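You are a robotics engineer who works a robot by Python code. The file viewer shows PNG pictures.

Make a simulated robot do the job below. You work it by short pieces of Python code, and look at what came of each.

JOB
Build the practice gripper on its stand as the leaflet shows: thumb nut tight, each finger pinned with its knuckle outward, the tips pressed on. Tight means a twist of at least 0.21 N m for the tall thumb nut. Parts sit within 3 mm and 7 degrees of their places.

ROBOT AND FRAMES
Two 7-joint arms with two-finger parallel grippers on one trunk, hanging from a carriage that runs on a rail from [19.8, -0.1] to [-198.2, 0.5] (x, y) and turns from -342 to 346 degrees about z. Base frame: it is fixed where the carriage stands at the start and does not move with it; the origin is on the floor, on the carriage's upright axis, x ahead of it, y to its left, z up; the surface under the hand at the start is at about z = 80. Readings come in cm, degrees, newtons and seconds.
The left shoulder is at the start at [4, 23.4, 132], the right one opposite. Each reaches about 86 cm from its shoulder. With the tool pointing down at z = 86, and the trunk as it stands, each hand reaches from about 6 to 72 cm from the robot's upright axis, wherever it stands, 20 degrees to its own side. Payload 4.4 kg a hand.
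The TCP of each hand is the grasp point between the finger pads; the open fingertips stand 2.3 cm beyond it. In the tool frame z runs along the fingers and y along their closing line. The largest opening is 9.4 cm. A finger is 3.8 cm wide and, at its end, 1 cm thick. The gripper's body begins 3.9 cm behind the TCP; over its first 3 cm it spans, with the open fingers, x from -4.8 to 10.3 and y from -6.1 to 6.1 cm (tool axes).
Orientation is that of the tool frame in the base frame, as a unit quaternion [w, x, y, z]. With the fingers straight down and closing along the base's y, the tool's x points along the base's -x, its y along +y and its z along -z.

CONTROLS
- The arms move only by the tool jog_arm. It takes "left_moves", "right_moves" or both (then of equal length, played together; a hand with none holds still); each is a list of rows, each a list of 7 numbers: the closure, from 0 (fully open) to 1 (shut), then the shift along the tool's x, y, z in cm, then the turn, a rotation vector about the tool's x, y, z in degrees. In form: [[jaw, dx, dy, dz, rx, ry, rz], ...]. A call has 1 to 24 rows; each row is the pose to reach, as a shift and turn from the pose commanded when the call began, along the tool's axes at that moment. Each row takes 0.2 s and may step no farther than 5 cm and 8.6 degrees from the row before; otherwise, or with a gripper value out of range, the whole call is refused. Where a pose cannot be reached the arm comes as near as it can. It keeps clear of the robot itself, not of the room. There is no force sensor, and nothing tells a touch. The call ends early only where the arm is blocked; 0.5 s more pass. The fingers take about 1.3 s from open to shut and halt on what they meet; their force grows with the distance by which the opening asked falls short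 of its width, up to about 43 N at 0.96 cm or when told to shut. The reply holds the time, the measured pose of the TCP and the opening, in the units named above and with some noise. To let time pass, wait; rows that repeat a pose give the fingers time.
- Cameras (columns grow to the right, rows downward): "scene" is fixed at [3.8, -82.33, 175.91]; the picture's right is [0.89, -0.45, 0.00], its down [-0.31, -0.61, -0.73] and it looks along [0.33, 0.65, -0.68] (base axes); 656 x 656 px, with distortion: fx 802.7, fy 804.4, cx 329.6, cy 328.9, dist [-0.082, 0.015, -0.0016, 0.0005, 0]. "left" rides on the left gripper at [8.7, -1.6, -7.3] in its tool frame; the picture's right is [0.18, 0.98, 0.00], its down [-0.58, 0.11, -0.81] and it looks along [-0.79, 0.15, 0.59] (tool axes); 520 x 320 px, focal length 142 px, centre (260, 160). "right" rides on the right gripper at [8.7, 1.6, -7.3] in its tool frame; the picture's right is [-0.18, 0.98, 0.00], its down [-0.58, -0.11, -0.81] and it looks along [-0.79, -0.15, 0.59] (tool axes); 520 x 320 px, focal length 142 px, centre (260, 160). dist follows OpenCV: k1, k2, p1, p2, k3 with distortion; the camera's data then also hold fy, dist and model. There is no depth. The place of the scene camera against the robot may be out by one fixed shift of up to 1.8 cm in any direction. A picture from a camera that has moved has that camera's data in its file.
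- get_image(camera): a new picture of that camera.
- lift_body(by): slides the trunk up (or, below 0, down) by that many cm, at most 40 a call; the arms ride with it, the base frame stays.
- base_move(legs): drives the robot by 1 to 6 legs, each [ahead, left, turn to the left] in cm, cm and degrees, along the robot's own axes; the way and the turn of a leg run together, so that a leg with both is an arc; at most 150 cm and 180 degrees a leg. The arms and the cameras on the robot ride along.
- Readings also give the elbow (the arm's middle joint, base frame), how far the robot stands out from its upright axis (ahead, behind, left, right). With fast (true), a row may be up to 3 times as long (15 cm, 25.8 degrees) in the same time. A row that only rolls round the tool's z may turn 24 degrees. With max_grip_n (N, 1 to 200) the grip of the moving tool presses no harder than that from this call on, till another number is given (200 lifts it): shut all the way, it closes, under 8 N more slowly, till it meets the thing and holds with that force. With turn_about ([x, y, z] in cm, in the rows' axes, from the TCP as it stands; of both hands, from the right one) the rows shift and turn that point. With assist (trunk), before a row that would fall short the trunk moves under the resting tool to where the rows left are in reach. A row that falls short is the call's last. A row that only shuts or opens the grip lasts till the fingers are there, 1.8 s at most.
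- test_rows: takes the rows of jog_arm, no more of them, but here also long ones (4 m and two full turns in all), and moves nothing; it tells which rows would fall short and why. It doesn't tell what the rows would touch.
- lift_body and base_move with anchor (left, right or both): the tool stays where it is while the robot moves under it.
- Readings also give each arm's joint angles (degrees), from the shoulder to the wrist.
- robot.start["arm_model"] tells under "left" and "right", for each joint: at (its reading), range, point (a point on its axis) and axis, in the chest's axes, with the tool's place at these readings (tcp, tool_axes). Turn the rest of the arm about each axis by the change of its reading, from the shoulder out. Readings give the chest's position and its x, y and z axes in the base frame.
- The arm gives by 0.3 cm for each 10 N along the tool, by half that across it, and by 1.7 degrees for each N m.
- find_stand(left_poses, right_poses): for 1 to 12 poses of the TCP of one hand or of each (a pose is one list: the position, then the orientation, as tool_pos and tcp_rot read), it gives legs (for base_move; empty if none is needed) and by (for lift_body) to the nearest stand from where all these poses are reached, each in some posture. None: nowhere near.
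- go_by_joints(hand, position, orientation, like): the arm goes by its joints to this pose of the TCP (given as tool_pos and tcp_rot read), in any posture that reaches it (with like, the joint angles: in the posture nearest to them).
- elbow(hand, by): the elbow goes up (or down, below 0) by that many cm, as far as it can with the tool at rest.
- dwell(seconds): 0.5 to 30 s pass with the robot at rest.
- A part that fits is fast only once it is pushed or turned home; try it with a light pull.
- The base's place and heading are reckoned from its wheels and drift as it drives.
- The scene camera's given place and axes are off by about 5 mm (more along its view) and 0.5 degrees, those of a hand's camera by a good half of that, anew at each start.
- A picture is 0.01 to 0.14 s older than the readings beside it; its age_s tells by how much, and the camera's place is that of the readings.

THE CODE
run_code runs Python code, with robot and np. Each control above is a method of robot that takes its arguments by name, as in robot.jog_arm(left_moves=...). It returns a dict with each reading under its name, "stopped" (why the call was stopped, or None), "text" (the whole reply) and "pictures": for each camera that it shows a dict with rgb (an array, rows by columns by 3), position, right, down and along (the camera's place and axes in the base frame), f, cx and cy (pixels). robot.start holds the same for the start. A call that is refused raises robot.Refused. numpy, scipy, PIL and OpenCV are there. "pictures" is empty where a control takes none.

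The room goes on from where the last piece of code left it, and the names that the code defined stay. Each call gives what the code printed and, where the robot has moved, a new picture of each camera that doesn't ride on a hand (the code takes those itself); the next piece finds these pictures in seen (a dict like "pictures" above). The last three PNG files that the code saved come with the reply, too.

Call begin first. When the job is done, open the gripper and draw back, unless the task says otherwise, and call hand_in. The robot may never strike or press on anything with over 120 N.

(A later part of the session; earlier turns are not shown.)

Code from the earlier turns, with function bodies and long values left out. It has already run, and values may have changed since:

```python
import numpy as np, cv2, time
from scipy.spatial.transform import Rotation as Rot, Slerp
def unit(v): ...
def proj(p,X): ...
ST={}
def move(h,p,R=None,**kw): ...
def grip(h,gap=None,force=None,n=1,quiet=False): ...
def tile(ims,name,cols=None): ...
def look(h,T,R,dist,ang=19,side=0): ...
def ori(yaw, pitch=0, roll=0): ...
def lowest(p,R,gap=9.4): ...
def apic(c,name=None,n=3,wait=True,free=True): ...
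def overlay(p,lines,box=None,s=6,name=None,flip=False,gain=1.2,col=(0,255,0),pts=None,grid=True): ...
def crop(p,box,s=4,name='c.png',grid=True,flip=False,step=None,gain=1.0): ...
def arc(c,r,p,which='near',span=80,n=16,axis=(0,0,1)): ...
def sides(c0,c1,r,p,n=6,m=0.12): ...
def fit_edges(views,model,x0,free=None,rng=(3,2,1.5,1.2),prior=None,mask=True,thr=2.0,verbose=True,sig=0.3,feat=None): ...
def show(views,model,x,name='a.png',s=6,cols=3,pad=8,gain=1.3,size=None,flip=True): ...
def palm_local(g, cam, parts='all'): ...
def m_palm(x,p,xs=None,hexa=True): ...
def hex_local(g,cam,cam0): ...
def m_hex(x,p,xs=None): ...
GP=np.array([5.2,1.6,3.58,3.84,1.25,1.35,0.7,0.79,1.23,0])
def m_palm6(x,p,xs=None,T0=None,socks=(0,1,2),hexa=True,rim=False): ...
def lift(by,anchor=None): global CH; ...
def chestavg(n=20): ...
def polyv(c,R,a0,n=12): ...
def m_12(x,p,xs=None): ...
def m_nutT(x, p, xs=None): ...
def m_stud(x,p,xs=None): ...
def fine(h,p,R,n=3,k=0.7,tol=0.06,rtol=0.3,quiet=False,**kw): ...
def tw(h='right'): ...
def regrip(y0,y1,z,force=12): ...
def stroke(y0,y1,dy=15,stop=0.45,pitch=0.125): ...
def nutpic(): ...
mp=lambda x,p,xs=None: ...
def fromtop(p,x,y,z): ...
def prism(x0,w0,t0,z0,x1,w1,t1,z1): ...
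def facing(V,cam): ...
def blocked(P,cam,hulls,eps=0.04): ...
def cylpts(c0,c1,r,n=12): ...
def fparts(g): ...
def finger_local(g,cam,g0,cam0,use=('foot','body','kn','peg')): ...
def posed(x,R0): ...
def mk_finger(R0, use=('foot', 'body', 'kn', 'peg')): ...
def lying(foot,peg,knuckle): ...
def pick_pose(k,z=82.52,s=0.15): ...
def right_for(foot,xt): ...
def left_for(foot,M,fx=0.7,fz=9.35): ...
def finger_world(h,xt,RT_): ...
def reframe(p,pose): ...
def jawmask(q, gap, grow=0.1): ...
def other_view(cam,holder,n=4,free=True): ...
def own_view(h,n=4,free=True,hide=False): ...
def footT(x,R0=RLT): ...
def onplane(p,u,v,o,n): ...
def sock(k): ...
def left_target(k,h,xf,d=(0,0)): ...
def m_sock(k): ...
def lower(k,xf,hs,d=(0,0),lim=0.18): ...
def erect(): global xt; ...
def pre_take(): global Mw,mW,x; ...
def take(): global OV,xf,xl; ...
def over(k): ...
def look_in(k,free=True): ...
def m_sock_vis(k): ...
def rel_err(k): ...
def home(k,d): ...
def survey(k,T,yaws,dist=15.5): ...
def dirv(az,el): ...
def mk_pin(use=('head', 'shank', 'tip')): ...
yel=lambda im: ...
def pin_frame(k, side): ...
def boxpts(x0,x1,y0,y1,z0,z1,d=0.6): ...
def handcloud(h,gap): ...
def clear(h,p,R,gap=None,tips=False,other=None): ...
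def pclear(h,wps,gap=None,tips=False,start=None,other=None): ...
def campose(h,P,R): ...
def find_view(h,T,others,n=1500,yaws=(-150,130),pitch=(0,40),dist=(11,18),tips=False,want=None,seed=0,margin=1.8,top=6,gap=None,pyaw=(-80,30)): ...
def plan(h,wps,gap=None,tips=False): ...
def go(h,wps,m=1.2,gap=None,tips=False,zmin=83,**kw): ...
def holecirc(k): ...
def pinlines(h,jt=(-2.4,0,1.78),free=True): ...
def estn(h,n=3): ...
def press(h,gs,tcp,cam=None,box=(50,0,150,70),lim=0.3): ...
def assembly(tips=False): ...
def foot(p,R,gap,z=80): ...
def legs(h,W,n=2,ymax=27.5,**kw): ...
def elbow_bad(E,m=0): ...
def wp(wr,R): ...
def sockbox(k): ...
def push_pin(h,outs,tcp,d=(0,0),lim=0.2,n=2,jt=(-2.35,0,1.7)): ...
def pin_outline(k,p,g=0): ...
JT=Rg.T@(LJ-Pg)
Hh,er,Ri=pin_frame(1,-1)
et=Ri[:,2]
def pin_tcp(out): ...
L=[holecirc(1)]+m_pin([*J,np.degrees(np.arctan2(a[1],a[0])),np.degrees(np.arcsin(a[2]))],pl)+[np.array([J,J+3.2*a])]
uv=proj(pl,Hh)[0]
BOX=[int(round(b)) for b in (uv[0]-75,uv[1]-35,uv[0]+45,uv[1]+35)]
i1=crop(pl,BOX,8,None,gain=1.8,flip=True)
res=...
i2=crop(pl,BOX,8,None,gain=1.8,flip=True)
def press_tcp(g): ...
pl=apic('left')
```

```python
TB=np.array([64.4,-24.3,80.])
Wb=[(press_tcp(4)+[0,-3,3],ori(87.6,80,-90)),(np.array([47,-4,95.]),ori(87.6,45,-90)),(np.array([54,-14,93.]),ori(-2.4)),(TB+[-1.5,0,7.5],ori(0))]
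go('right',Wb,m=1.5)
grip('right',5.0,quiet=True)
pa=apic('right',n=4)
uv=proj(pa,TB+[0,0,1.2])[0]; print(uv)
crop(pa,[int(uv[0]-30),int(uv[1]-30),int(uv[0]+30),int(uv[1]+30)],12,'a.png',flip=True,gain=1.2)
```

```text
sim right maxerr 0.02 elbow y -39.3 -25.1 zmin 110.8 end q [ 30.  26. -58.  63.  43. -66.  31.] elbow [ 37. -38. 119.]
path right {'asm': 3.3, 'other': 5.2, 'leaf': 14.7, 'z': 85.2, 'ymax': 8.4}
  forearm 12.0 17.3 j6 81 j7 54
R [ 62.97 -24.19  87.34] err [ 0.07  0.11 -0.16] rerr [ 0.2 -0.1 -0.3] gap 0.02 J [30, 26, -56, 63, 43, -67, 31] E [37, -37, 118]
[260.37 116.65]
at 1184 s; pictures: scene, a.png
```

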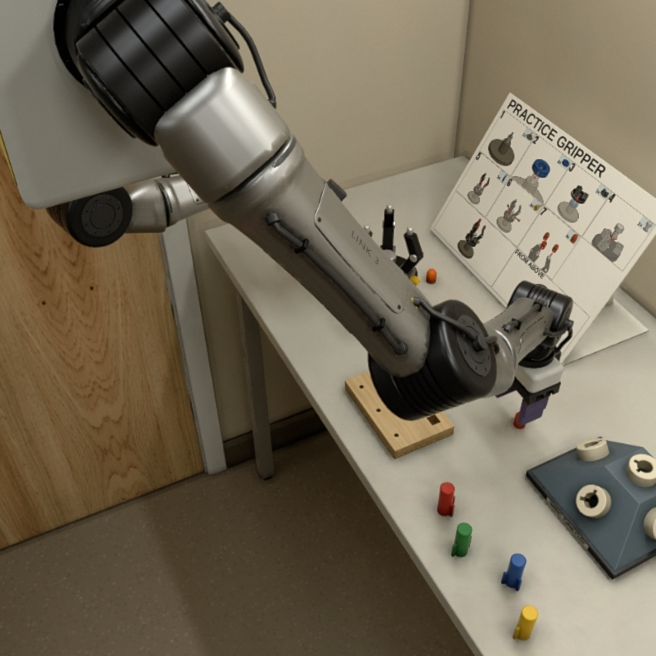

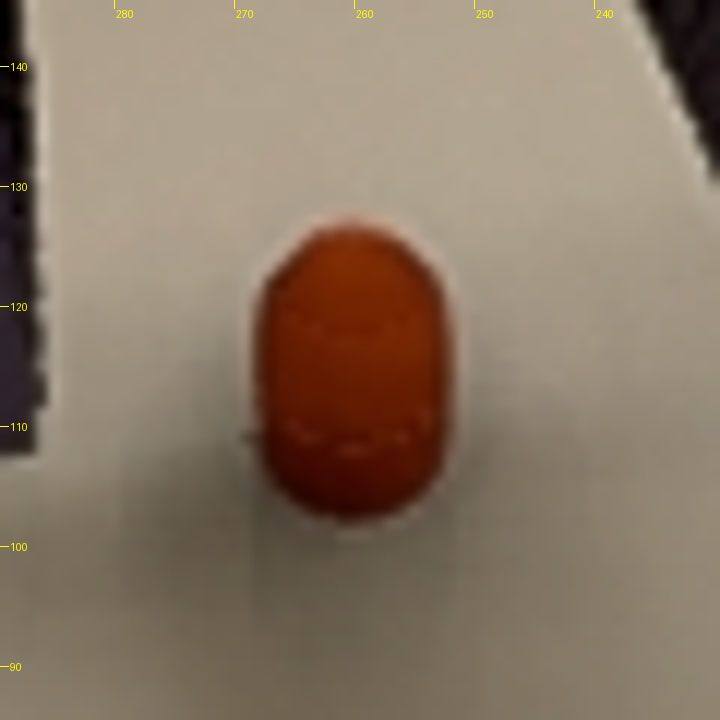

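```python
src='''
def mk_tip(use=('bottom','sides','dome')):
    # x: bottom centre (3), tilt of the axis (2, degrees toward x and y), [r, hc, hd]
    def m(x,p,xs=None):
        xs=x if xs is None else xs
        B=np.array(x[:3]); a=unit(np.array([np.tan(np.radians(x[3])),np.tan(np.radians(x[4])),1.0]))*TIPSIGN[0]; r,hc,hd=x[5:8] if len(x)>5 else GT
        L=[]; up=(p['position']-np.array(xs[:3]))@a
        if 'bottom' in use: L.append(arc(B,r,p,'near' if up>0 else 'far',75,16,a))
        if 'sides' in use: L+=sides(B,B+hc*a,r,p,8)
        if 'dome' in use:
            C=B+hc*a; S=np.eye(3)*r+np.outer(a,a)*(hd-r); c=np.linalg.solve(S,p['position']-C); D=np.linalg.norm(c); c=c/D
            e=unit(np.cross(c,a)); f=np.cross(e,c); t=np.radians(np.linspace(-75,75,20))
            L.append(C+(c/D+np.sqrt(1-1/D**2)*(np.cos(t)[:,None]*f+np.sin(t)[:,None]*e))@S.T)
        return L
    return m
TIPSIGN=[1]
m_tip=mk_tip()
def org(im): return (np.sqrt(im[...,0:1])-np.sqrt(im[...,2:3]))*24
'''
open('lib27.py','w').write(src); exec(src)
V=[pa]
for R,d,ang in ((ori(0,35,0),11.5,0),(ori(70,20,0),13,10)):
    v=look('right',TB+[0,0,1.2],R,d,ang); print(v[0],lowest(*v,5.0))
    v=(v[0]+[0,0,max(0,84.3-lowest(*v,5.0))],v[1])
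    go('right',[v],zmin=84); V.append(apic('right',n=4))
x=fit_edges(V,m_tip,[*TB,0,0,0.9,1.7,0.9],free=[0,1,5,6,7],rng=(3,2,1.5,1.2),feat=org)
x=fit_edges(V,m_tip,x,free=[0,1,2,5,6,7],rng=(1.5,1.2),feat=org)
show(V,m_tip,x,'a.png',s=10,gain=1.3)
```

```text
[ 69.13 -25.21  89.61] 86.63979784951121
sim right maxerr 0.00 elbow y -39.0 -38.1 zmin 117.5 end q [ 24.  28. -53.  69.  12. -40.  48.] elbow [ 34. -39. 117.]
path right {'asm': 20.2, 'other': 30.9, 'leaf': 14.5, 'z': 85.5, 'ymax': -18.4}
  forearm 22.2 31.7 j6 62 j7 48
R [ 69.21 -25.08  89.47] err [ 0.08  0.13 -0.15] rerr [0.2 0.2 0.2] gap 4.95 J [24, 28, -53, 68, 12, -40, 48] E [34, -39, 118]
[ 66.6  -20.65  88.55] 85.74280762167292
sim right maxerr 0.00 elbow y -41.1 -38.9 zmin 118.2 end q [ 44.  29. -85.  58.  80. -39. -46.] elbow [ 42. -39. 124.]
path right {'asm': 17.4, 'other': 28.7, 'leaf': 12.0, 'z': 85.7, 'ymax': -15.6}
  forearm 22.9 32.4 j6 39 j7 46
R [ 66.74 -20.75  88.6 ] err [ 0.14 -0.1   0.05] rerr [ 0.1 -0.1 -0.1] gap 4.95 J [44, 29, -83, 58, 79, -40, -46] E [42, -39, 123]
fit [ 64.14 -24.26  80.     0.     0.     0.9    1.6    1.17] sd [0.01 0.01 0.01 0.08 0.1 ] medpx 0.25 n 96
fit [ 64.14 -24.27  80.24   0.     0.     0.91   1.36   1.18] sd [0.01 0.01 0.03 0.01 0.09 0.11] medpx 0.20 n 98
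at 1189 s; pictures: scene, a.png
```

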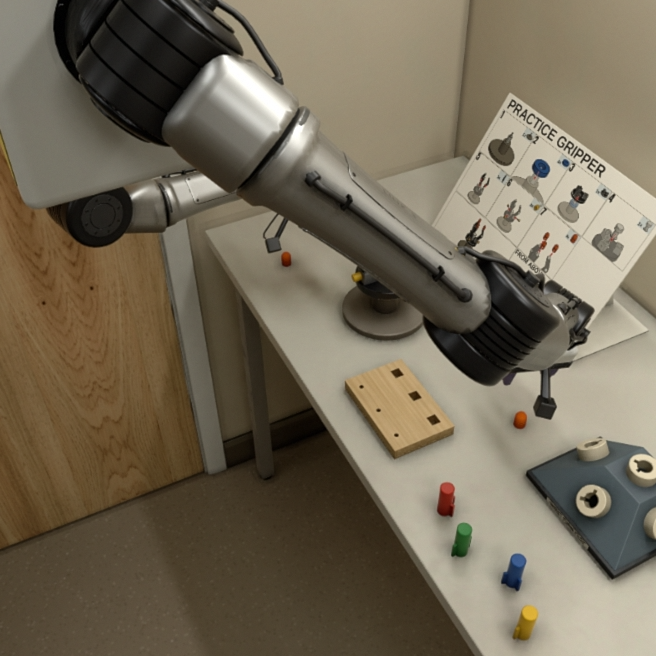

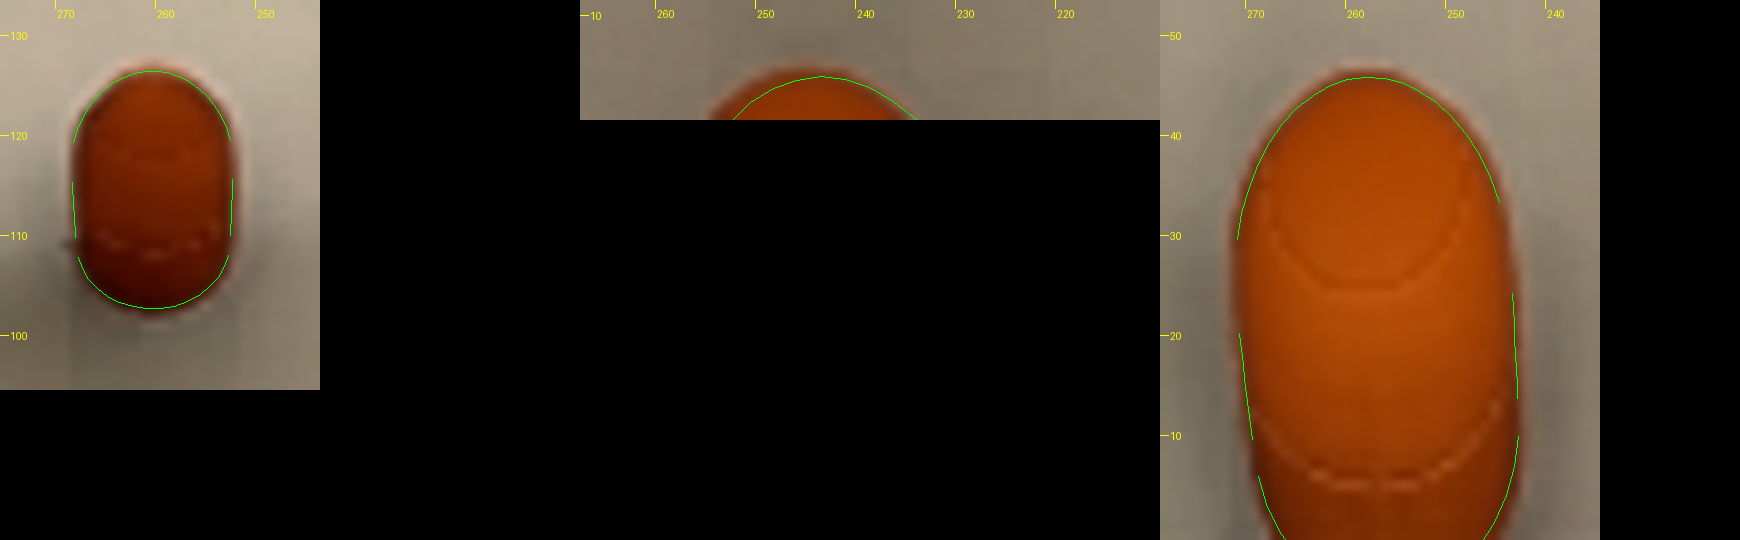

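```python
V=[pa]
for R,d,ang in ((ori(60,22,0),14.5,28),(ori(0,36,0),15,30)):
    v=look('right',TB+[0,0,1.2],R,d,ang); print(v[0],lowest(*v,5.0))
    v=(v[0]+[0,0,max(0,84.3-lowest(*v,5.0))],v[1])
    go('right',[v],zmin=84); V.append(apic('right',n=5))
x=fit_edges(V,m_tip,[64.14,-24.26,80.1,0,0,0.92,1.6,1.1],free=[0,1,2,5,6,7],rng=(2,1.5,1.2))
ims=show(V,m_tip,x,None,s=12,gain=1.3)
uv=proj(V[-1],x[:3]+[0,0,1.2])[0]
ims.append(crop(V[-1],[int(uv[0]-18),int(uv[1]-24),int(uv[0]+18),int(uv[1]+24)],12,None,flip=True,gain=1.5))
tile(ims,'a.png')
```

```text
[ 64.89 -24.91  86.99] 84.15004857700684
sim right maxerr 0.00 elbow y -41.7 -40.4 zmin 123.0 end q [ 40.  34. -82.  60.  78. -34. -39.] elbow [ 39. -42. 123.]
path right {'asm': 18.7, 'other': 29.8, 'leaf': 14.3, 'z': 84.3, 'ymax': -16.8}
  forearm 25.4 35.4 j6 37 j7 43
R [ 64.92 -24.93  87.22] err [ 0.03 -0.01  0.08] rerr [ 0.1 -0.2 -0. ] gap 4.95 J [40, 34, -83, 61, 79, -34, -39] E [40, -42, 123]
[ 62.05 -25.    86.5 ] 83.52047388879056
sim right maxerr 0.00 elbow y -43.4 -40.0 zmin 115.7 end q [ 13.  30. -48.  77.   1. -40.  54.] elbow [ 28. -40. 116.]
path right {'asm': 20.3, 'other': 31.3, 'leaf': 19.1, 'z': 84.2, 'ymax': -18.3}
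  forearm 22.9 31.4 j6 40 j7 54
R [ 62.17 -25.15  87.13] err [ 0.12 -0.15 -0.15] rerr [ 0.3 -0.  -0.1] gap 4.95 J [12, 29, -46, 76, 2, -40, 52] E [28, -40, 116]
fit [ 64.2  -24.24  80.07   0.     0.     0.91   1.72   0.85] sd [0.01 0.01 0.02 0.01 0.05 0.06] medpx 0.22 n 156
at 1193 s; pictures: scene, a.png
```

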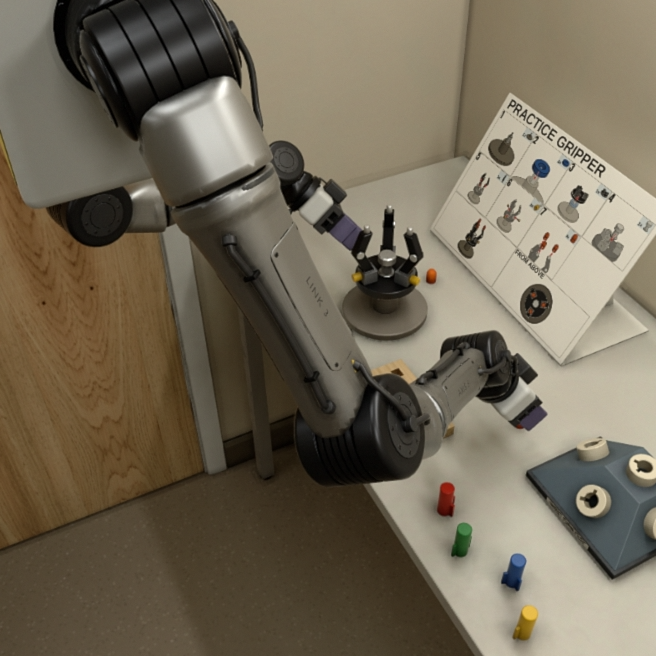

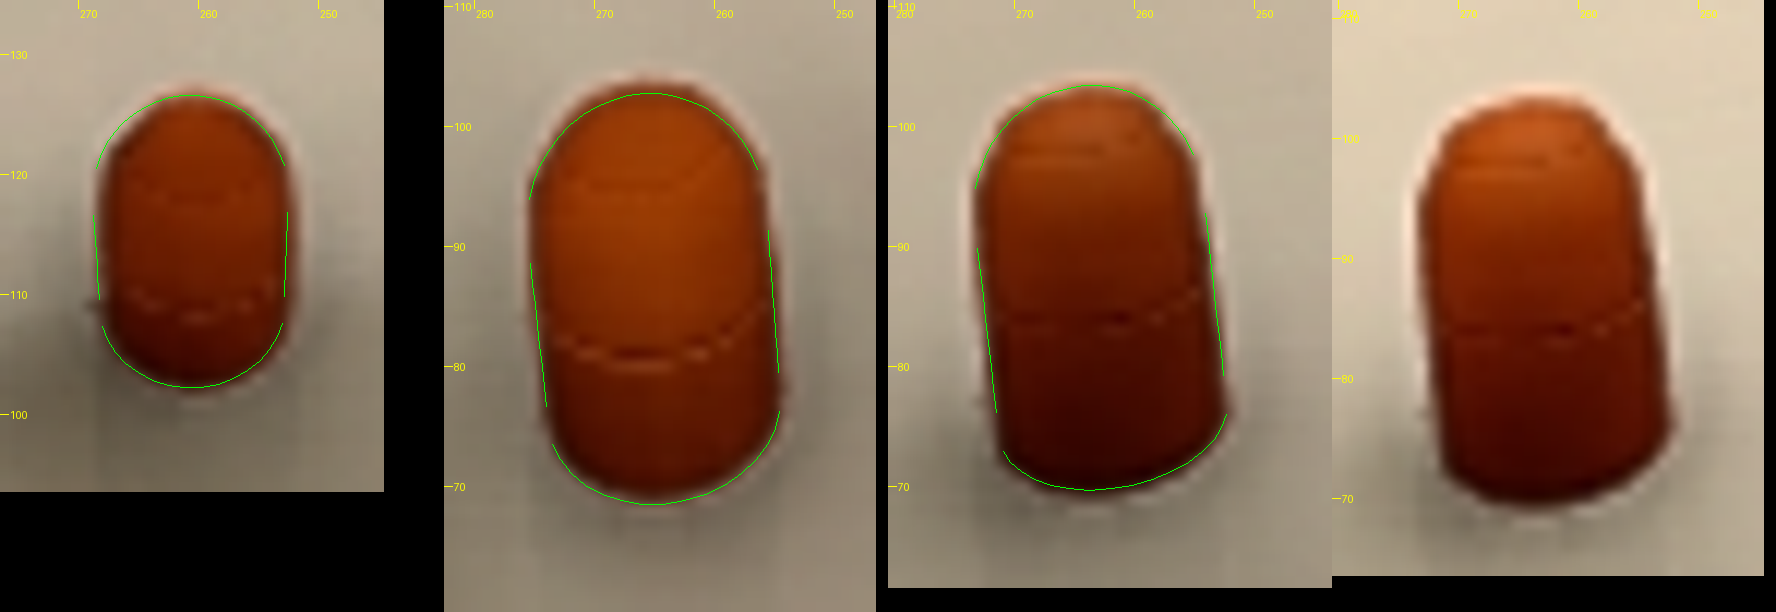

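```python
GT=[0.92,1.75,0.87]
TB=np.array([64.2,-24.24,80.])
RB=ori(20)
go('right',[(TB+[-1,0,8],ori(10,15,0)),(TB+[0,0,6.5],RB)],zmin=83.5)
grip('right',3.4,quiet=True)
fine('right',TB+[0,0,5.5],RB)
pa=apic('right'); xx=fit_edges([pa],m_tip,[*TB,0,0],free=[0,1],rng=(2,1.5,1.2))
move('right',TB+[0,0,2.85],RB,step=1.0)
grip('right',None,force=30)
Pg,Rg=estn('right'); BT=Rg.T@(TB-Pg); print('bottom in tool',BT)
move('right',TB+[0,0,8],RB,step=1.5)
PEG=[]
for k in range(3):
    S,M=sock(k); lean=Rot.from_rotvec(2.5*M[:,1],degrees=True).as_matrix(); PEG.append(S-[0,0,2.15]+lean@M@[0,0,10.9])
PEG=np.array(PEG); print(PEG)
pb=own_view('right')
crop(pb,(220,90,300,185),7,'a.png',flip=True,gain=1.5)
```

```text
sim right maxerr 0.00 elbow y -40.5 -36.2 zmin 116.4 end q [ 34.  24. -62.  56.  47. -63.  10.] elbow [ 39. -36. 120.]
path right {'asm': 19.6, 'other': 31.0, 'leaf': 14.6, 'z': 84.2, 'ymax': -16.9}
  forearm 21.8 31.5 j6 63 j7 46
R [ 64.32 -24.25  86.44] err [ 0.12 -0.01 -0.06] rerr [ 0.2 -0.1  0.1] gap 4.95 J [33, 24, -60, 56, 46, -63, 9] E [39, -36, 119]
R [ 64.2  -24.19  85.46] err [-0.    0.05 -0.04] rerr [-0.1  0.1 -0.1] gap 3.43 J [33, 23, -60, 53, 46, -62, 8] E [39, -35, 119]
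fit [ 64.25 -24.18  80.     0.     0.  ] sd [0.02 0.01] medpx 0.23 n 52
R [ 64.15 -24.35  82.84] err [-0.05 -0.11 -0.01] rerr [-0.   0.1 -0.1] gap 3.43 J [33, 19, -60, 44, 46, -57, 4] E [39, -33, 118]
R [ 64.25 -24.35  82.89] err [ 0.05 -0.11  0.04] rerr [-0.  -0.  -0.1] gap 1.79 J [33, 19, -60, 44, 46, -57, 4] E [39, -33, 118]
bottom in tool [0.01 0.12 2.89]
R [ 64.12 -24.17  88.03] err [-0.08  0.07  0.03] rerr [-0.   0.1 -0.1] gap 1.79 J [33, 26, -61, 61, 46, -66, 12] E [38, -37, 120]
[[60.7  11.24 99.94]
 [54.48  7.99 99.94]
 [60.41  4.23 99.94]]
at 1203 s; pictures: scene, a.png
```

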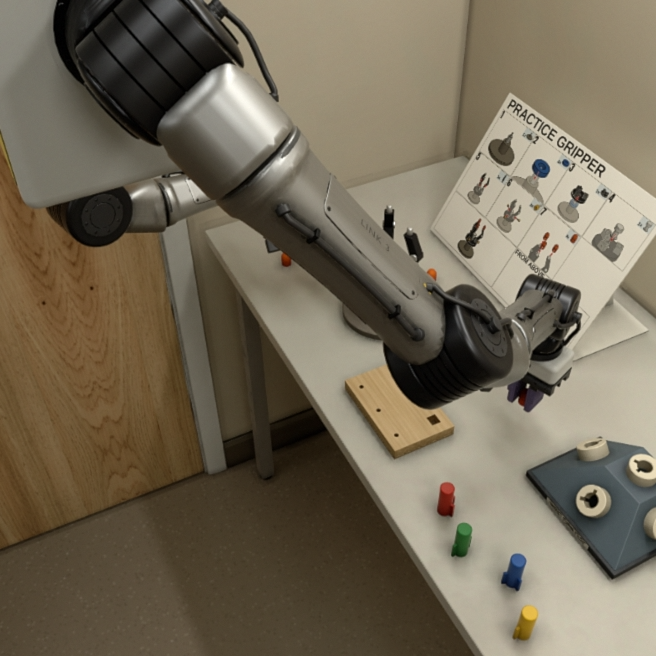

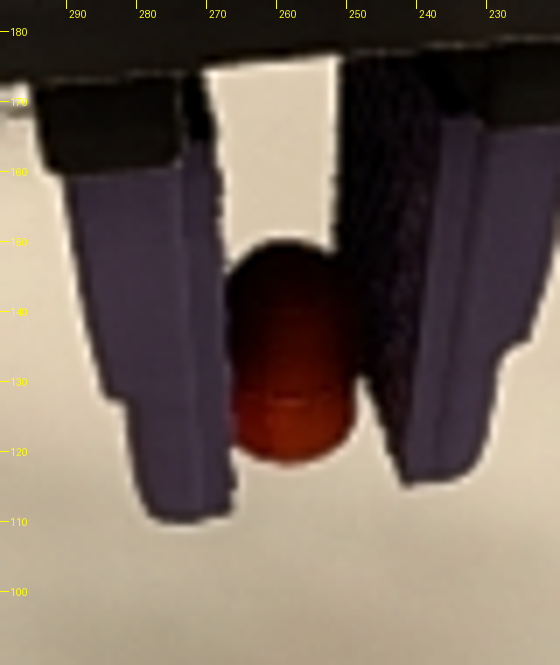

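```python
BT[1]=0
def tip_pose(peg,ax,h,yaw,bt):
    # tip's rim centre h above the peg's top, along the peg's axis
    R0=ori(yaw); rv=np.cross([0,0,1],ax); R=Rot.from_rotvec(rv).as_matrix()@R0
    return peg+h*ax-R@bt,R
AX=[unit(np.array([0,0,1])+np.tan(np.radians(2.5))*sock(k)[1][:,0]) for k in range(3)]
oth=[tip_pose(PEG[2],AX[2],h,20,BT) for h in(-1.3,2,0.5)]
T=np.array([PEG[2]+[0,0,0.7],PEG[2]+[0,0,0.1]])
def find_view2(h,T,others,excl=1.6,**kw):
    global assembly
    a0=assembly; c=np.atleast_2d(T).mean(0)
    src=open('lib26.py').read().replace("others[-1][1].T+others[-1][0],A]))","others[-1][1].T+others[-1][0],A[np.linalg.norm(A-T.mean(0),axis=1)>%f]]))"%excl).replace('def find_view','def _fv')
    exec(src,globals()); return _fv(h,T,others,**kw)
VL=find_view2('left',T,oth,n=20000,yaws=(-140,30),pitch=(10,70),pyaw=(-70,40),dist=(9,18),gap=0.7,top=12,margin=2.0,want=(-0.3,0.9,0.2))
r=plan('right',[(np.array([62,-12,104.]),RB),tip_pose(PEG[2],AX[2],3,20,BT)])
```

```text
4 candidates
0 d 16.4 [65.4  15.7  99.94] (-56, 64, 39) dir [-0.35  0.93 -0.14] uv [129.  38.] q [  7.  -5.  14.  82.  56. -70. -43.] E [ 26.  21. 111.]
1 d 16.9 [ 63.29  16.32 101.93] (-50, 68, 36) dir [-0.46  0.88 -0.08] uv [159.  22.] q [  2.  -7.  15.  90.  60. -67. -44.] E [ 22.  20. 111.]
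2 d 17.6 [ 64.93  15.83 102.9 ] (-56, 58, 27) dir [-0.31  0.95  0.02] uv [150.  45.] q [  6.  -3.   9.  91.  51. -72. -45.] E [ 25.  22. 111.]
3 d 17.7 [ 58.76  15.54 104.  ] (-35, 65, 26) dir [-0.71  0.71  0.01] uv [184.  41.] q [-10. -12.  12. 107.  46. -56. -40.] E [ 15.  16. 111.]
sim right maxerr 0.00 elbow y -38.5 -24.5 zmin 120.0 end q [ 41.   6. -65.  82.  41. -95.  42.] elbow [ 44. -25. 121.]
path right {'asm': 3.5, 'other': 7.8, 'leaf': 16.0, 'z': 87.2, 'ymax': 11.2}
  forearm 16.6 16.6 j6 95 j7 42
at 1203 s; pictures: none, as the robot has not moved
```

```python
v=VL[2]
go('left',[(np.array([55,19,98.]),ori(-46,52,30)),(np.array([61,19.5,103.]),v[1]),v],m=1.5)
pl0=apic('left',n=4)
w=[(np.array([62,-12,105.]),RB),tip_pose(PEG[2],AX[2],3,20,BT)]
go('right',w,m=1.5)
pr0=apic('right',n=4); pl1=apic('left',n=4)
def m_peg(x,p,xs=None):
    # x: top centre (3), tilt (2), [r, len]
    xs=x if xs is None else xs
    Tp=np.array(x[:3]); a=unit(np.array([np.tan(np.radians(x[3])),np.tan(np.radians(x[4])),1.0])); r,l=x[5:7] if len(x)>5 else GP
    up=unit(p['position']-np.array(xs[:3]))[2]
    return sides(Tp-l*a,Tp-0.15*a,r,p,8)+[arc(Tp,r-0.08,p,'far' if up>0 else 'near',60,8,a)]
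GP=[0.42,1.2]
def pegx(k): return [*PEG[k],np.degrees(np.arctan(AX[k][0]/AX[k][2])),np.degrees(np.arctan(AX[k][1]/AX[k][2]))]
ims=[]
for p in(pl0,pl1,pr0):
    uv=proj(p,PEG[2])[0]; b=[int(uv[0]-25),int(max(0,uv[1]-30)),int(uv[0]+25),int(uv[1]+35)]
    ims.append(overlay(p,m_peg(pegx(2),p),b,10,flip=True,gain=1.3))
tile(ims,'a.png')
```

```text
sim left maxerr 0.00 elbow y 19.3 24.7 zmin 110.5 end q [  6.  -2.   8.  91.  51. -71. -44.] elbow [ 25.  23. 111.]
path left {'asm': 3.0, 'other': 30.4, 'leaf': 20.7, 'z': 91.1, 'ymax': 38.3}
  forearm 13.5 40.9 j6 74 j7 45
L [ 65.1   15.79 102.84] err [ 0.17 -0.03 -0.06] rerr [-0.1  0.2 -0.1] gap 0.76 J [6, -1, 7, 90, 52, -71, -43] E [25, 23, 111]
sim right maxerr 0.00 elbow y -38.6 -24.5 zmin 120.0 end q [ 41.   6. -65.  83.  42. -95.  42.] elbow [ 44. -25. 121.]
path right {'asm': 3.7, 'other': 2.6, 'leaf': 16.0, 'z': 87.2, 'ymax': 11.2}
  forearm 16.7 9.7 j6 95 j7 42
R [ 60.5    4.04 106.02] err [-0.04  0.04  0.19] rerr [-0.2 -0.4 -0.2] gap 1.79 J [42, 6, -65, 83, 41, -95, 43] E [44, -24, 121]
at 1210 s; pictures: scene, a.png
```

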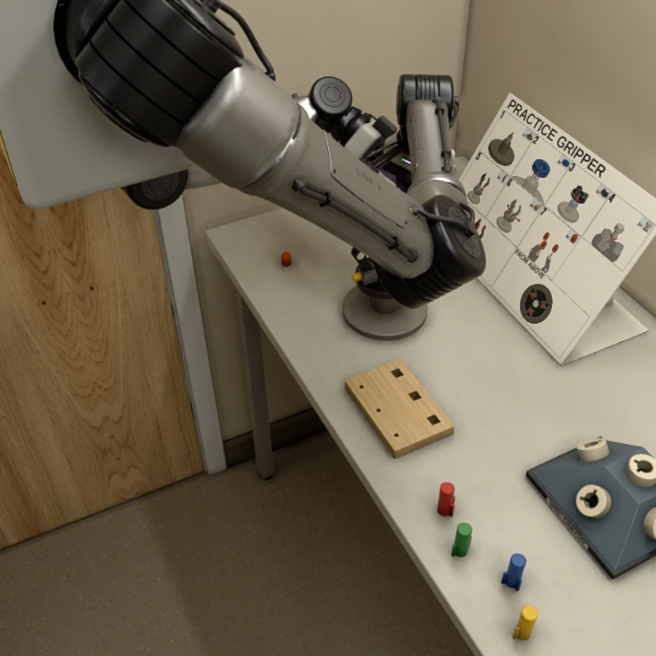

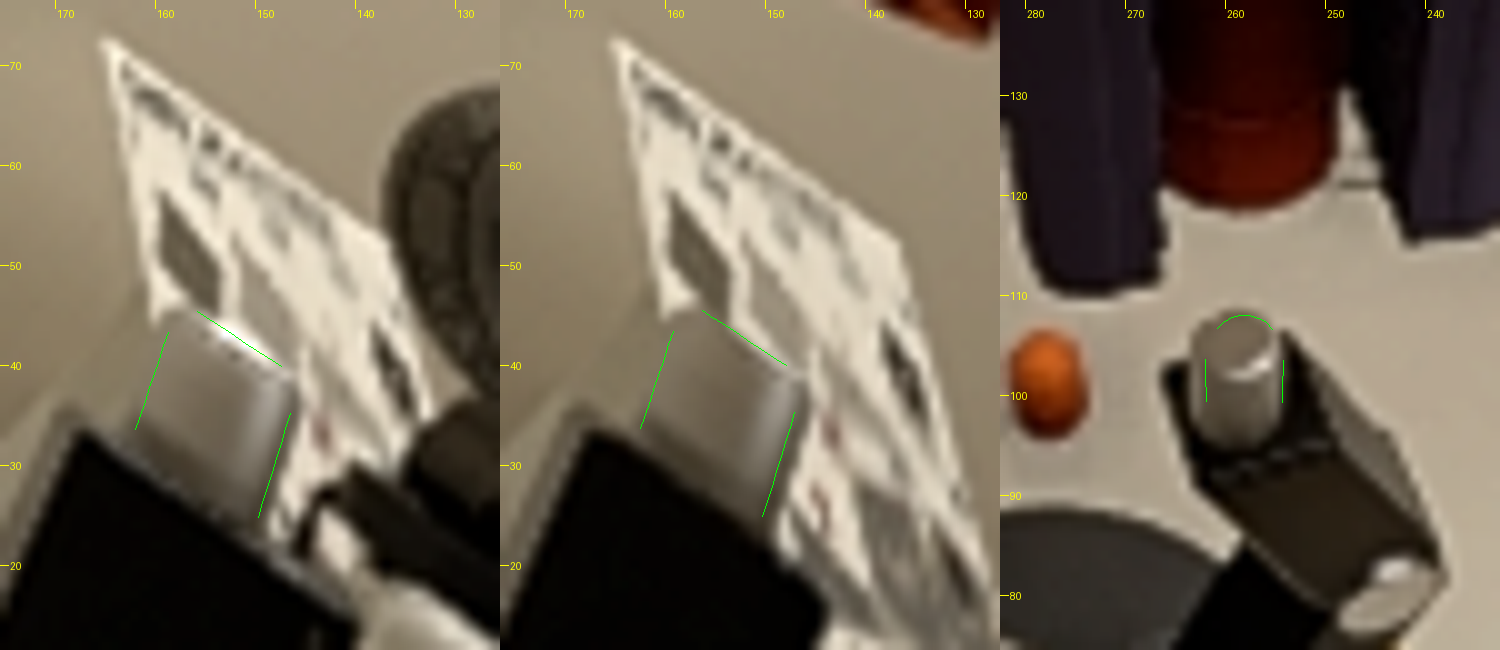

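```python
x=fit_edges([pl0,pl1,pr0],m_peg,pegx(2)+[0.48,1.1],free=[0,1,2,5],rng=(1.5,1.2,1.0))
GP=[x[5],1.1]; PEG[2]=x[:3]
fine('right',*tip_pose(PEG[2],AX[2],0.7,20,BT),step=1.0)
pr=apic('right',n=4); pl=apic('left',n=4)
x=fit_edges([pl,pr],m_peg,pegx(2),free=[0,1,2],rng=(1.5,1.2,1.0))
P,R=estn('right'); B=P+R@BT; a=-R[:,2]
xt0=[*B,np.degrees(np.arctan(a[0]/a[2])),np.degrees(np.arctan(a[1]/a[2]))]
print('tip by pose',np.round(xt0,2))
ims=[]
for p in(pl,pr):
    uv=proj(p,PEG[2])[0]; b=[int(uv[0]-35),int(max(0,uv[1]-25)),int(uv[0]+25),int(uv[1]+45)]
    ims.append(overlay(p,m_peg(x,p)+m_tip(xt0,p),b,10,flip=True,gain=1.3))
tile(ims,'a.png')
```

```text
fit [60.4   4.31 99.88  1.16 -2.22  0.52  1.1 ] sd [0.01 0.01 0.01 0.01] medpx 0.22 n 61
R [ 60.45   4.16 103.46] err [-0.03 -0.01 -0.01] rerr [ 0.1  0.1 -0.1] gap 1.79 J [40, 6, -66, 80, 40, -92, 41] E [43, -24, 120]
fit [60.4   4.3  99.92  1.16 -2.22] sd [0.01 0.01 0.01] medpx 0.14 n 41
tip by pose [ 60.38   4.28 100.57   1.23  -2.28]
at 1214 s; pictures: scene, a.png
```

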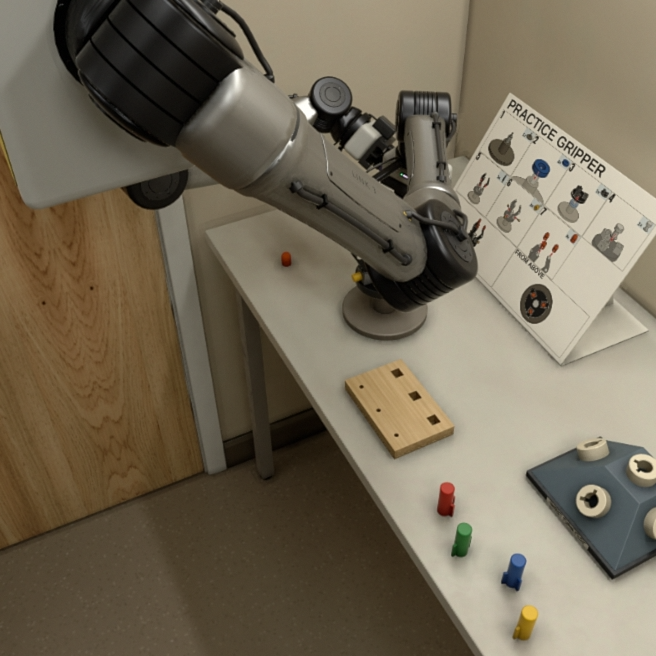

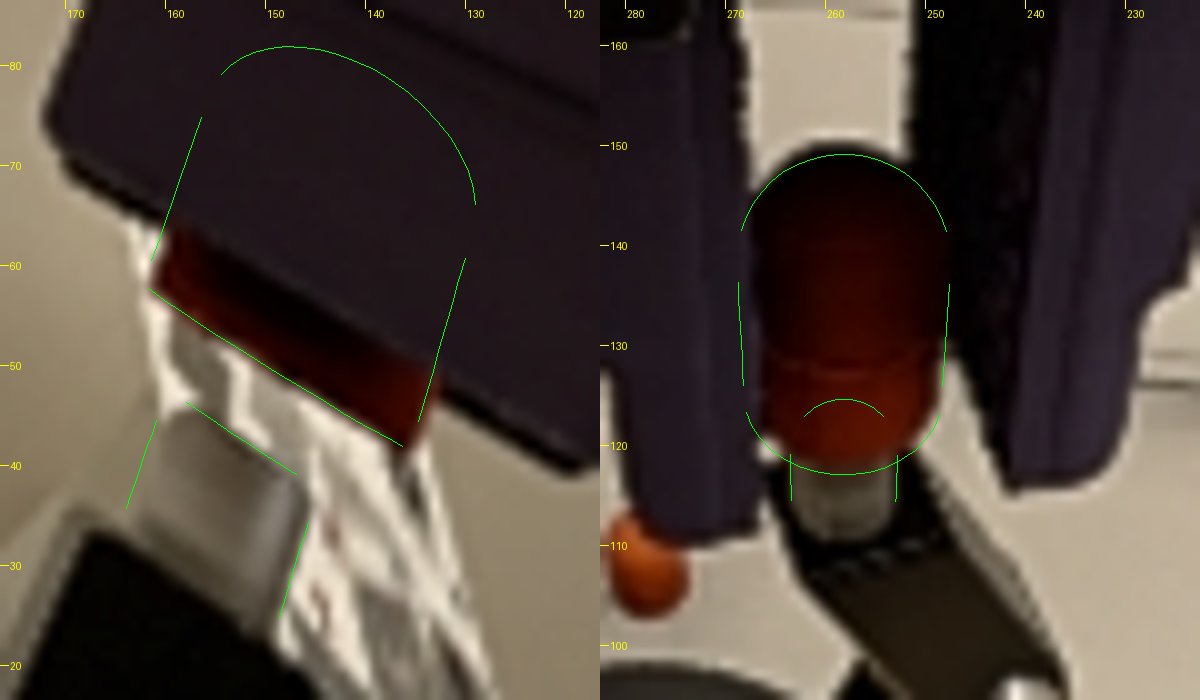

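```python
po=own_view('right')
TIPSIGN[0]=-1
xo=fit_edges([po],mk_tip(('bottom','dome')),[*BT,0,0],free=[0,1],rng=(2,1.5,1.2),mask=False,feat=org)
xo2=fit_edges([po],mk_tip(('bottom','dome')),[*BT,0,0],free=[0,1],rng=(2,1.5,1.2),mask=False)
i1=overlay(po,m_tip([*BT,0,0],po),(235,100,285,165),10,flip=True,gain=1.5)
TIPSIGN[0]=1
tile([i1],'a.png')
```

```text
fit [-0.05 -0.12  2.89  0.    0.  ] sd [0.02 0.02] medpx 0.38 n 31
fit [-0.07 -0.04  2.89  0.    0.  ] sd [0.01 0.02] medpx 0.30 n 35
at 1214 s; pictures: scene, a.png
```

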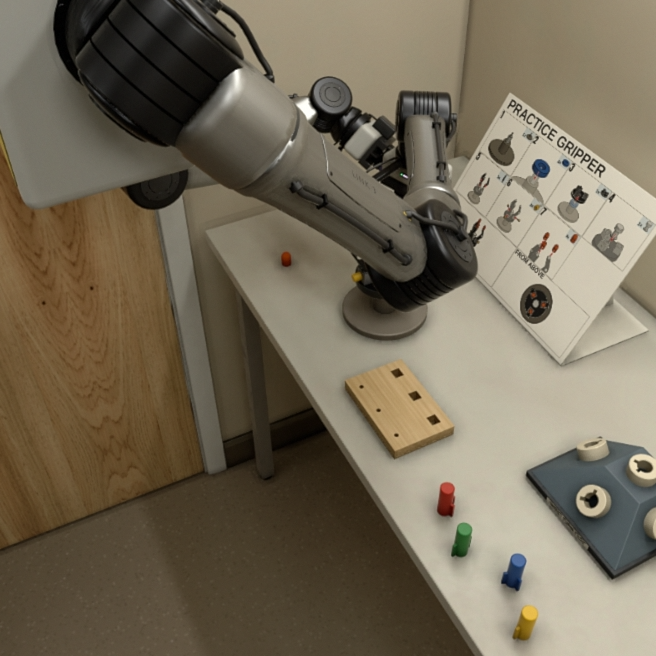

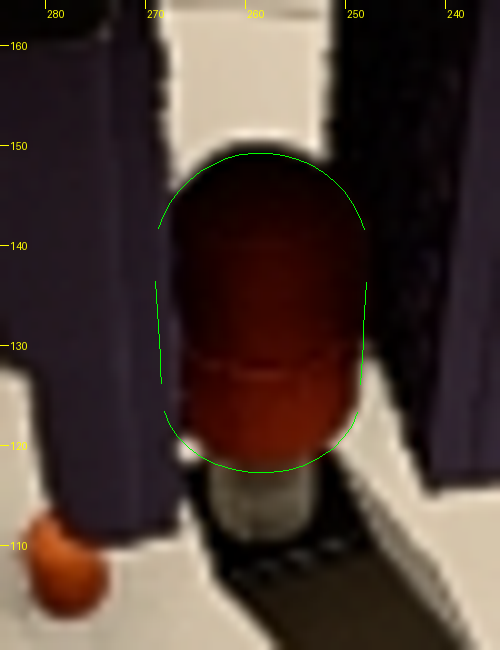

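```python
src='''
def push_tip(h,k,hs,yaw,bt,cam=None,lim=0.35,n=2,box=None,s=6,d=(0,0)):
    ims=[]
    for hh in hs:
        p,R=tip_pose(PEG[k]+[d[0],d[1],0],AX[k],hh,yaw,bt); move(h,p,R,quiet=True,step=0.5)
        P,Rm=estn(h,n); e=P-p; B=P+Rm@bt-PEG[k]; hb=B@AX[k]
        print('h %.2f'%hh,'err',e.round(2),'rerr',Rot.from_matrix(Rm@R.T).as_rotvec(degrees=True).round(1),'rim at %.2f'%hb,'off',(B-hb*AX[k])[:2].round(2),'gap',ST[h+'_finger_gap'])
        if cam:
            q=apic(cam,wait=False); uv=proj(q,PEG[k])[0]
            ims.append(crop(q,box or [int(uv[0]-35),int(max(0,uv[1]-30)),int(uv[0]+25),int(uv[1]+30)],s,None,flip=True,gain=1.8))
        if e[2]>lim: print('resistance'); break
    return ims
'''
open('lib28.py','w').write(src); exec(src)
PEG[2]=[60.4,4.3,99.9]
BOX=(120,8,180,68)
ims=push_tip('right',2,[0.15,-0.1,-0.35,-0.6,-0.85,-1.1],20,BT,'left',box=BOX,lim=0.3)
tile(ims,'a.png',3)
```

```text
h 0.15 err [-0.11  0.05  0.04] rerr [ 0.1  0.1 -0.2] rim at 0.19 off [-0.11  0.06] gap 1.79
h -0.10 err [-0.1   0.    0.07] rerr [ 0.1  0.1 -0.1] rim at -0.04 off [-0.11  0.01] gap 1.79
h -0.35 err [0.02 0.03 0.14] rerr [ 0.1  0.1 -0.2] rim at -0.21 off [0.01 0.05] gap 1.79
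h -0.60 err [ 0.03 -0.01  0.14] rerr [ 0.1  0.1 -0.1] rim at -0.46 off [0.02 0.  ] gap 1.79
h -0.85 err [0.1  0.06 0.32] rerr [ 0.1  0.  -0.1] rim at -0.53 off [0.09 0.07] gap 1.79
resistance
at 1222 s; pictures: scene, a.png
```

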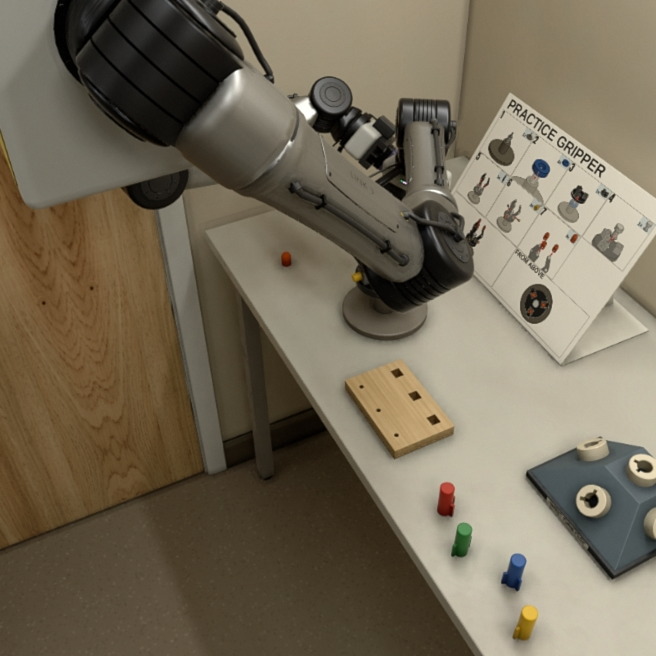

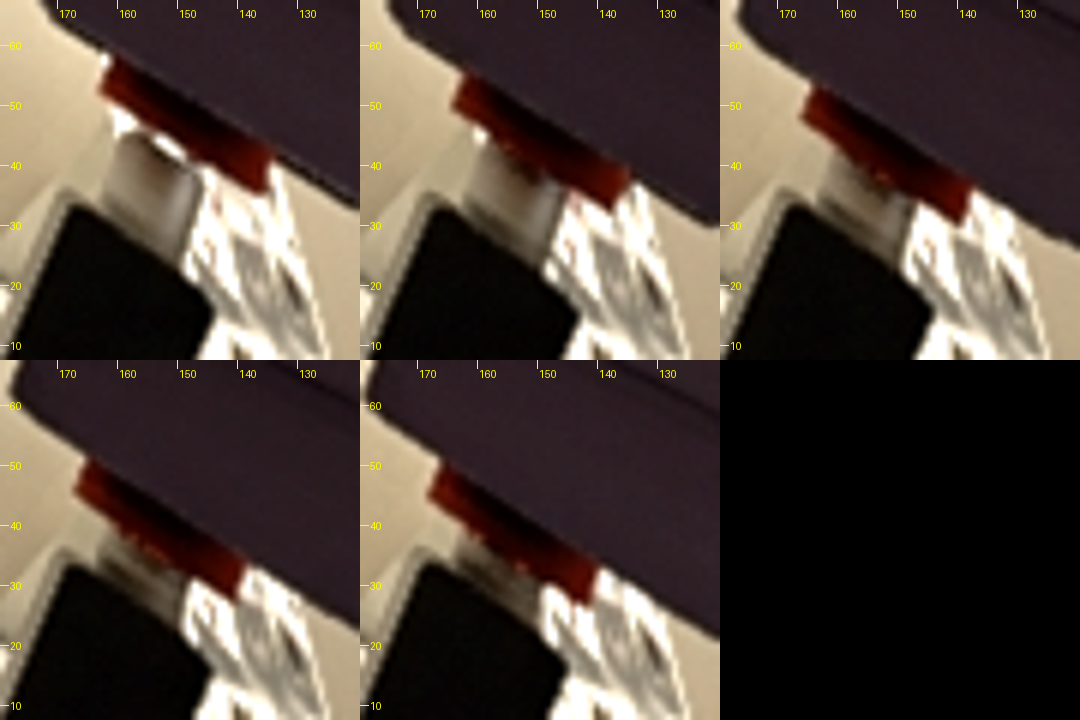

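```python
grip('right',None,force=42)
ims=push_tip('right',2,[-1.05,-1.25,-1.45,-1.6,-1.75,-1.9],20,BT,'left',box=BOX,lim=0.75)
tile(ims,'a.png',3)
```

```text
R [ 60.42   4.29 102.23] err [-0.03  0.07  0.29] rerr [ 0.1  0.1 -0.1] gap 1.76 J [40, 5, -66, 78, 40, -90, 41] E [43, -24, 120]
h -1.05 err [0.04 0.1  0.4 ] rerr [ 0.1  0.  -0.2] rim at -0.66 off [0.03 0.12] gap 1.76
h -1.25 err [0.   0.11 0.35] rerr [ 0.2 -0.  -0.1] rim at -0.90 off [-0.    0.14] gap 1.76
h -1.45 err [ 0.06 -0.01  0.34] rerr [ 0.1  0.  -0.2] rim at -1.10 off [0.05 0.01] gap 1.76
h -1.60 err [0.02 0.08 0.5 ] rerr [ 0.1 -0.  -0.1] rim at -1.10 off [0.01 0.1 ] gap 1.76
h -1.75 err [-0.01  0.21  0.61] rerr [ 0.1  0.  -0. ] rim at -1.15 off [-0.02  0.24] gap 1.76
h -1.90 err [-0.01  0.24  0.79] rerr [ 0.1 -0.  -0.1] rim at -1.12 off [-0.03  0.28] gap 1.76
resistance
at 1231 s; pictures: scene, a.png
```

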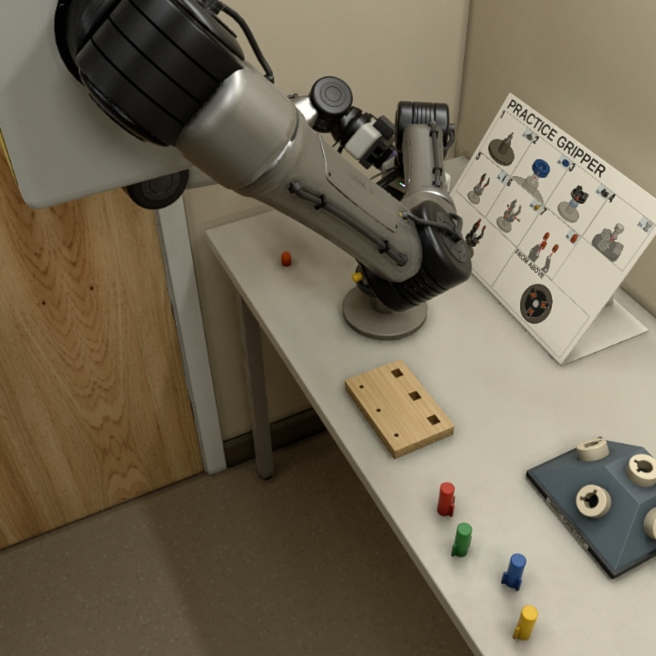

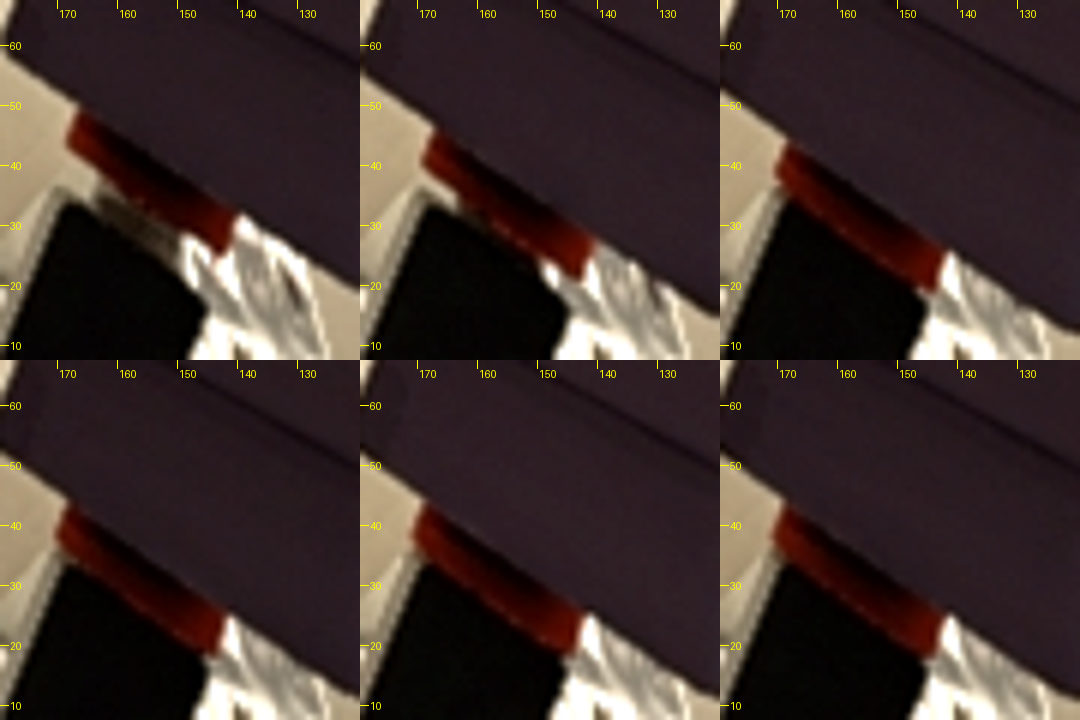

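```python
ims=push_tip('right',2,[-1.3,-1.1,-0.95,-1.3,-1.7,-1.2],20,BT,'left',box=BOX,lim=0.9)
grip('right',3.2)
move('right',*tip_pose(PEG[2],AX[2],3.0,20,BT),step=1.0)
pl=apic('left',n=4)
ims=ims[1:5]+[crop(pl,(110,8,180,78),5,None,flip=True,gain=1.6)]
tile(ims,'a.png',3)
```

```text
h -1.30 err [0.03 0.11 0.21] rerr [ 0.   0.  -0.2] rim at -1.09 off [0.02 0.12] gap 1.76
h -1.10 err [-0.04  0.04  0.  ] rerr [ 0.1  0.2 -0.2] rim at -1.10 off [-0.05  0.04] gap 1.76
h -0.95 err [-0.01  0.07 -0.02] rerr [ 0.1  0.1 -0.2] rim at -0.98 off [-0.01  0.08] gap 1.76
h -1.30 err [-0.    0.07  0.24] rerr [ 0.1 -0.1 -0.1] rim at -1.07 off [-0.    0.08] gap 1.76
h -1.70 err [-0.01  0.18  0.6 ] rerr [ 0.1 -0.  -0.1] rim at -1.11 off [-0.02  0.2 ] gap 1.76
h -1.20 err [-0.02  0.16  0.12] rerr [ 0.1  0.1 -0.1] rim at -1.08 off [-0.02  0.17] gap 1.76
R [ 60.37   4.35 101.61] err [-0.08  0.11  0.02] rerr [ 0.1  0.  -0.2] gap 3.17 J [39, 5, -66, 77, 39, -90, 40] E [43, -24, 120]
R [ 60.53   4.07 105.79] err [ 0.   -0.01  0.  ] rerr [ 0.1  0.  -0.2] gap 3.17 J [41, 6, -64, 83, 41, -95, 42] E [44, -24, 121]
at 1243 s; pictures: scene, a.png
```

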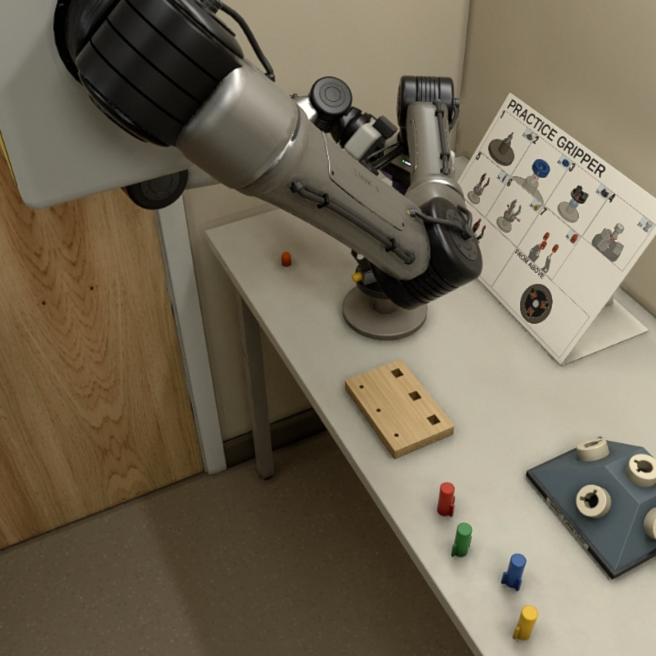

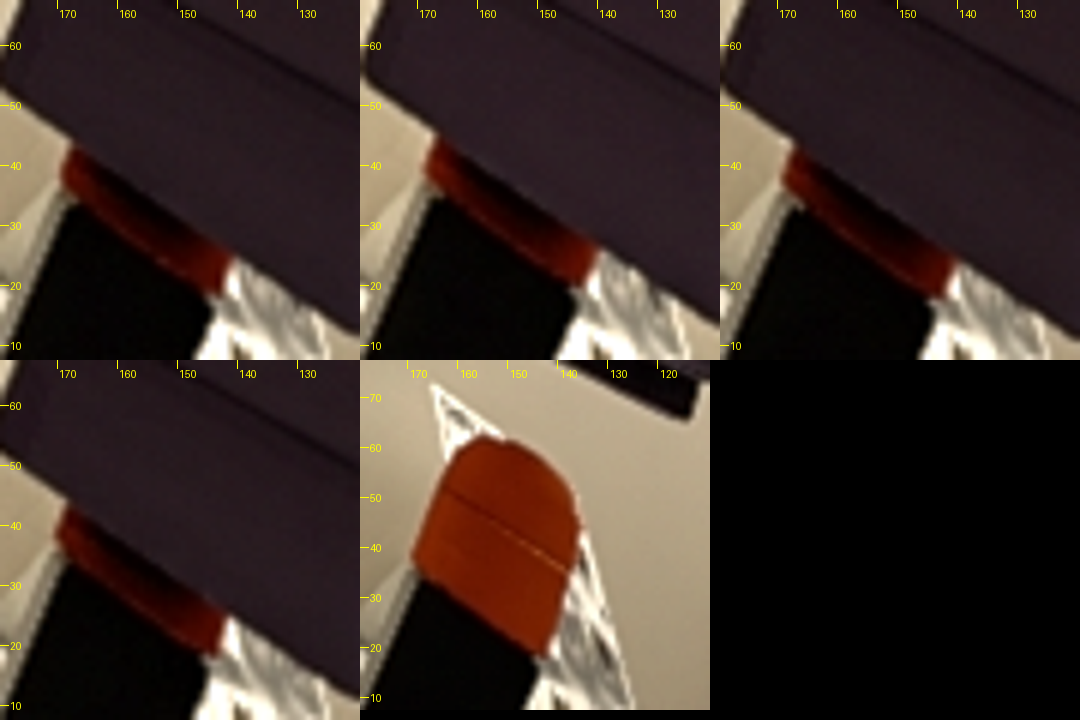

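```python
go('right',[(np.array([60,-6,107.]),RB),(np.array([56,-12,104.]),ori(30,15,0))],m=1.0,tips=True)
TA=np.array([49,28,80.]); RA=ori(-15)
w=[(np.array([60,21,103.]),VL[2][1]),(np.array([52,25,96.]),ori(-20,25,0)),(TA+[-1.5,0,7.5],RA)]
plan('left',w,tips=True)
legs('left',w,n=2,ymax=31)
grip('left',4.5,quiet=True)
pa=apic('left',n=4); uv=proj(pa,TA+[0,0,1.2])[0]
overlay(pa,m_tip([*TA,0,0],pa),[int(uv[0]-30),int(uv[1]-30),int(uv[0]+30),int(uv[1]+30)],10,'a.png',flip=True,gain=1.2)
```

```text
sim right maxerr 0.00 elbow y -42.2 -26.7 zmin 120.4 end q [ 30.  34. -64. 110.  34. -80.  33.] elbow [ 36. -42. 121.]
path right {'asm': 1.8, 'other': 4.1, 'leaf': 25.4, 'z': 101.3, 'ymax': 9.6}
  forearm 15.0 11.6 j6 98 j7 42
R [ 56.05 -11.82 104.06] err [0.05 0.18 0.06] rerr [0.1 0.3 0.2] gap 3.17 J [31, 34, -64, 110, 34, -80, 34] E [36, -42, 121]
sim left maxerr 0.00 elbow y 24.1 26.0 zmin 110.5 end q [ -8.   1.   6.  92.   2. -83. -21.] elbow [ 16.  25. 110.]
path left {'asm': 3.2, 'other': 20.5, 'leaf': 21.8, 'z': 85.2, 'ymax': 39.8}
  forearm 14.1 28.2 j6 83 j7 45
L [ 60.11  21.18 102.98] err [ 0.11  0.18 -0.02] rerr [-0.1  0.2 -0. ] gap 0.76 J [-1, 3, 12, 97, 58, -75, -45] E [21, 26, 110]
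L [52.02 25.07 95.95] err [ 0.02  0.07 -0.05] rerr [ 0.1 -0.1 -0.2] gap 0.76 J [-12, 0, 6, 108, 13, -73, -28] E [13, 24, 111]
L [47.57 28.31 87.3 ] err [ 0.07  0.31 -0.2 ] rerr [ 0.1 -0.2 -0.1] gap 0.76 J [-8, 1, 7, 91, 2, -83, -22] E [16, 24, 110]
at 1252 s; pictures: scene, a.png
```

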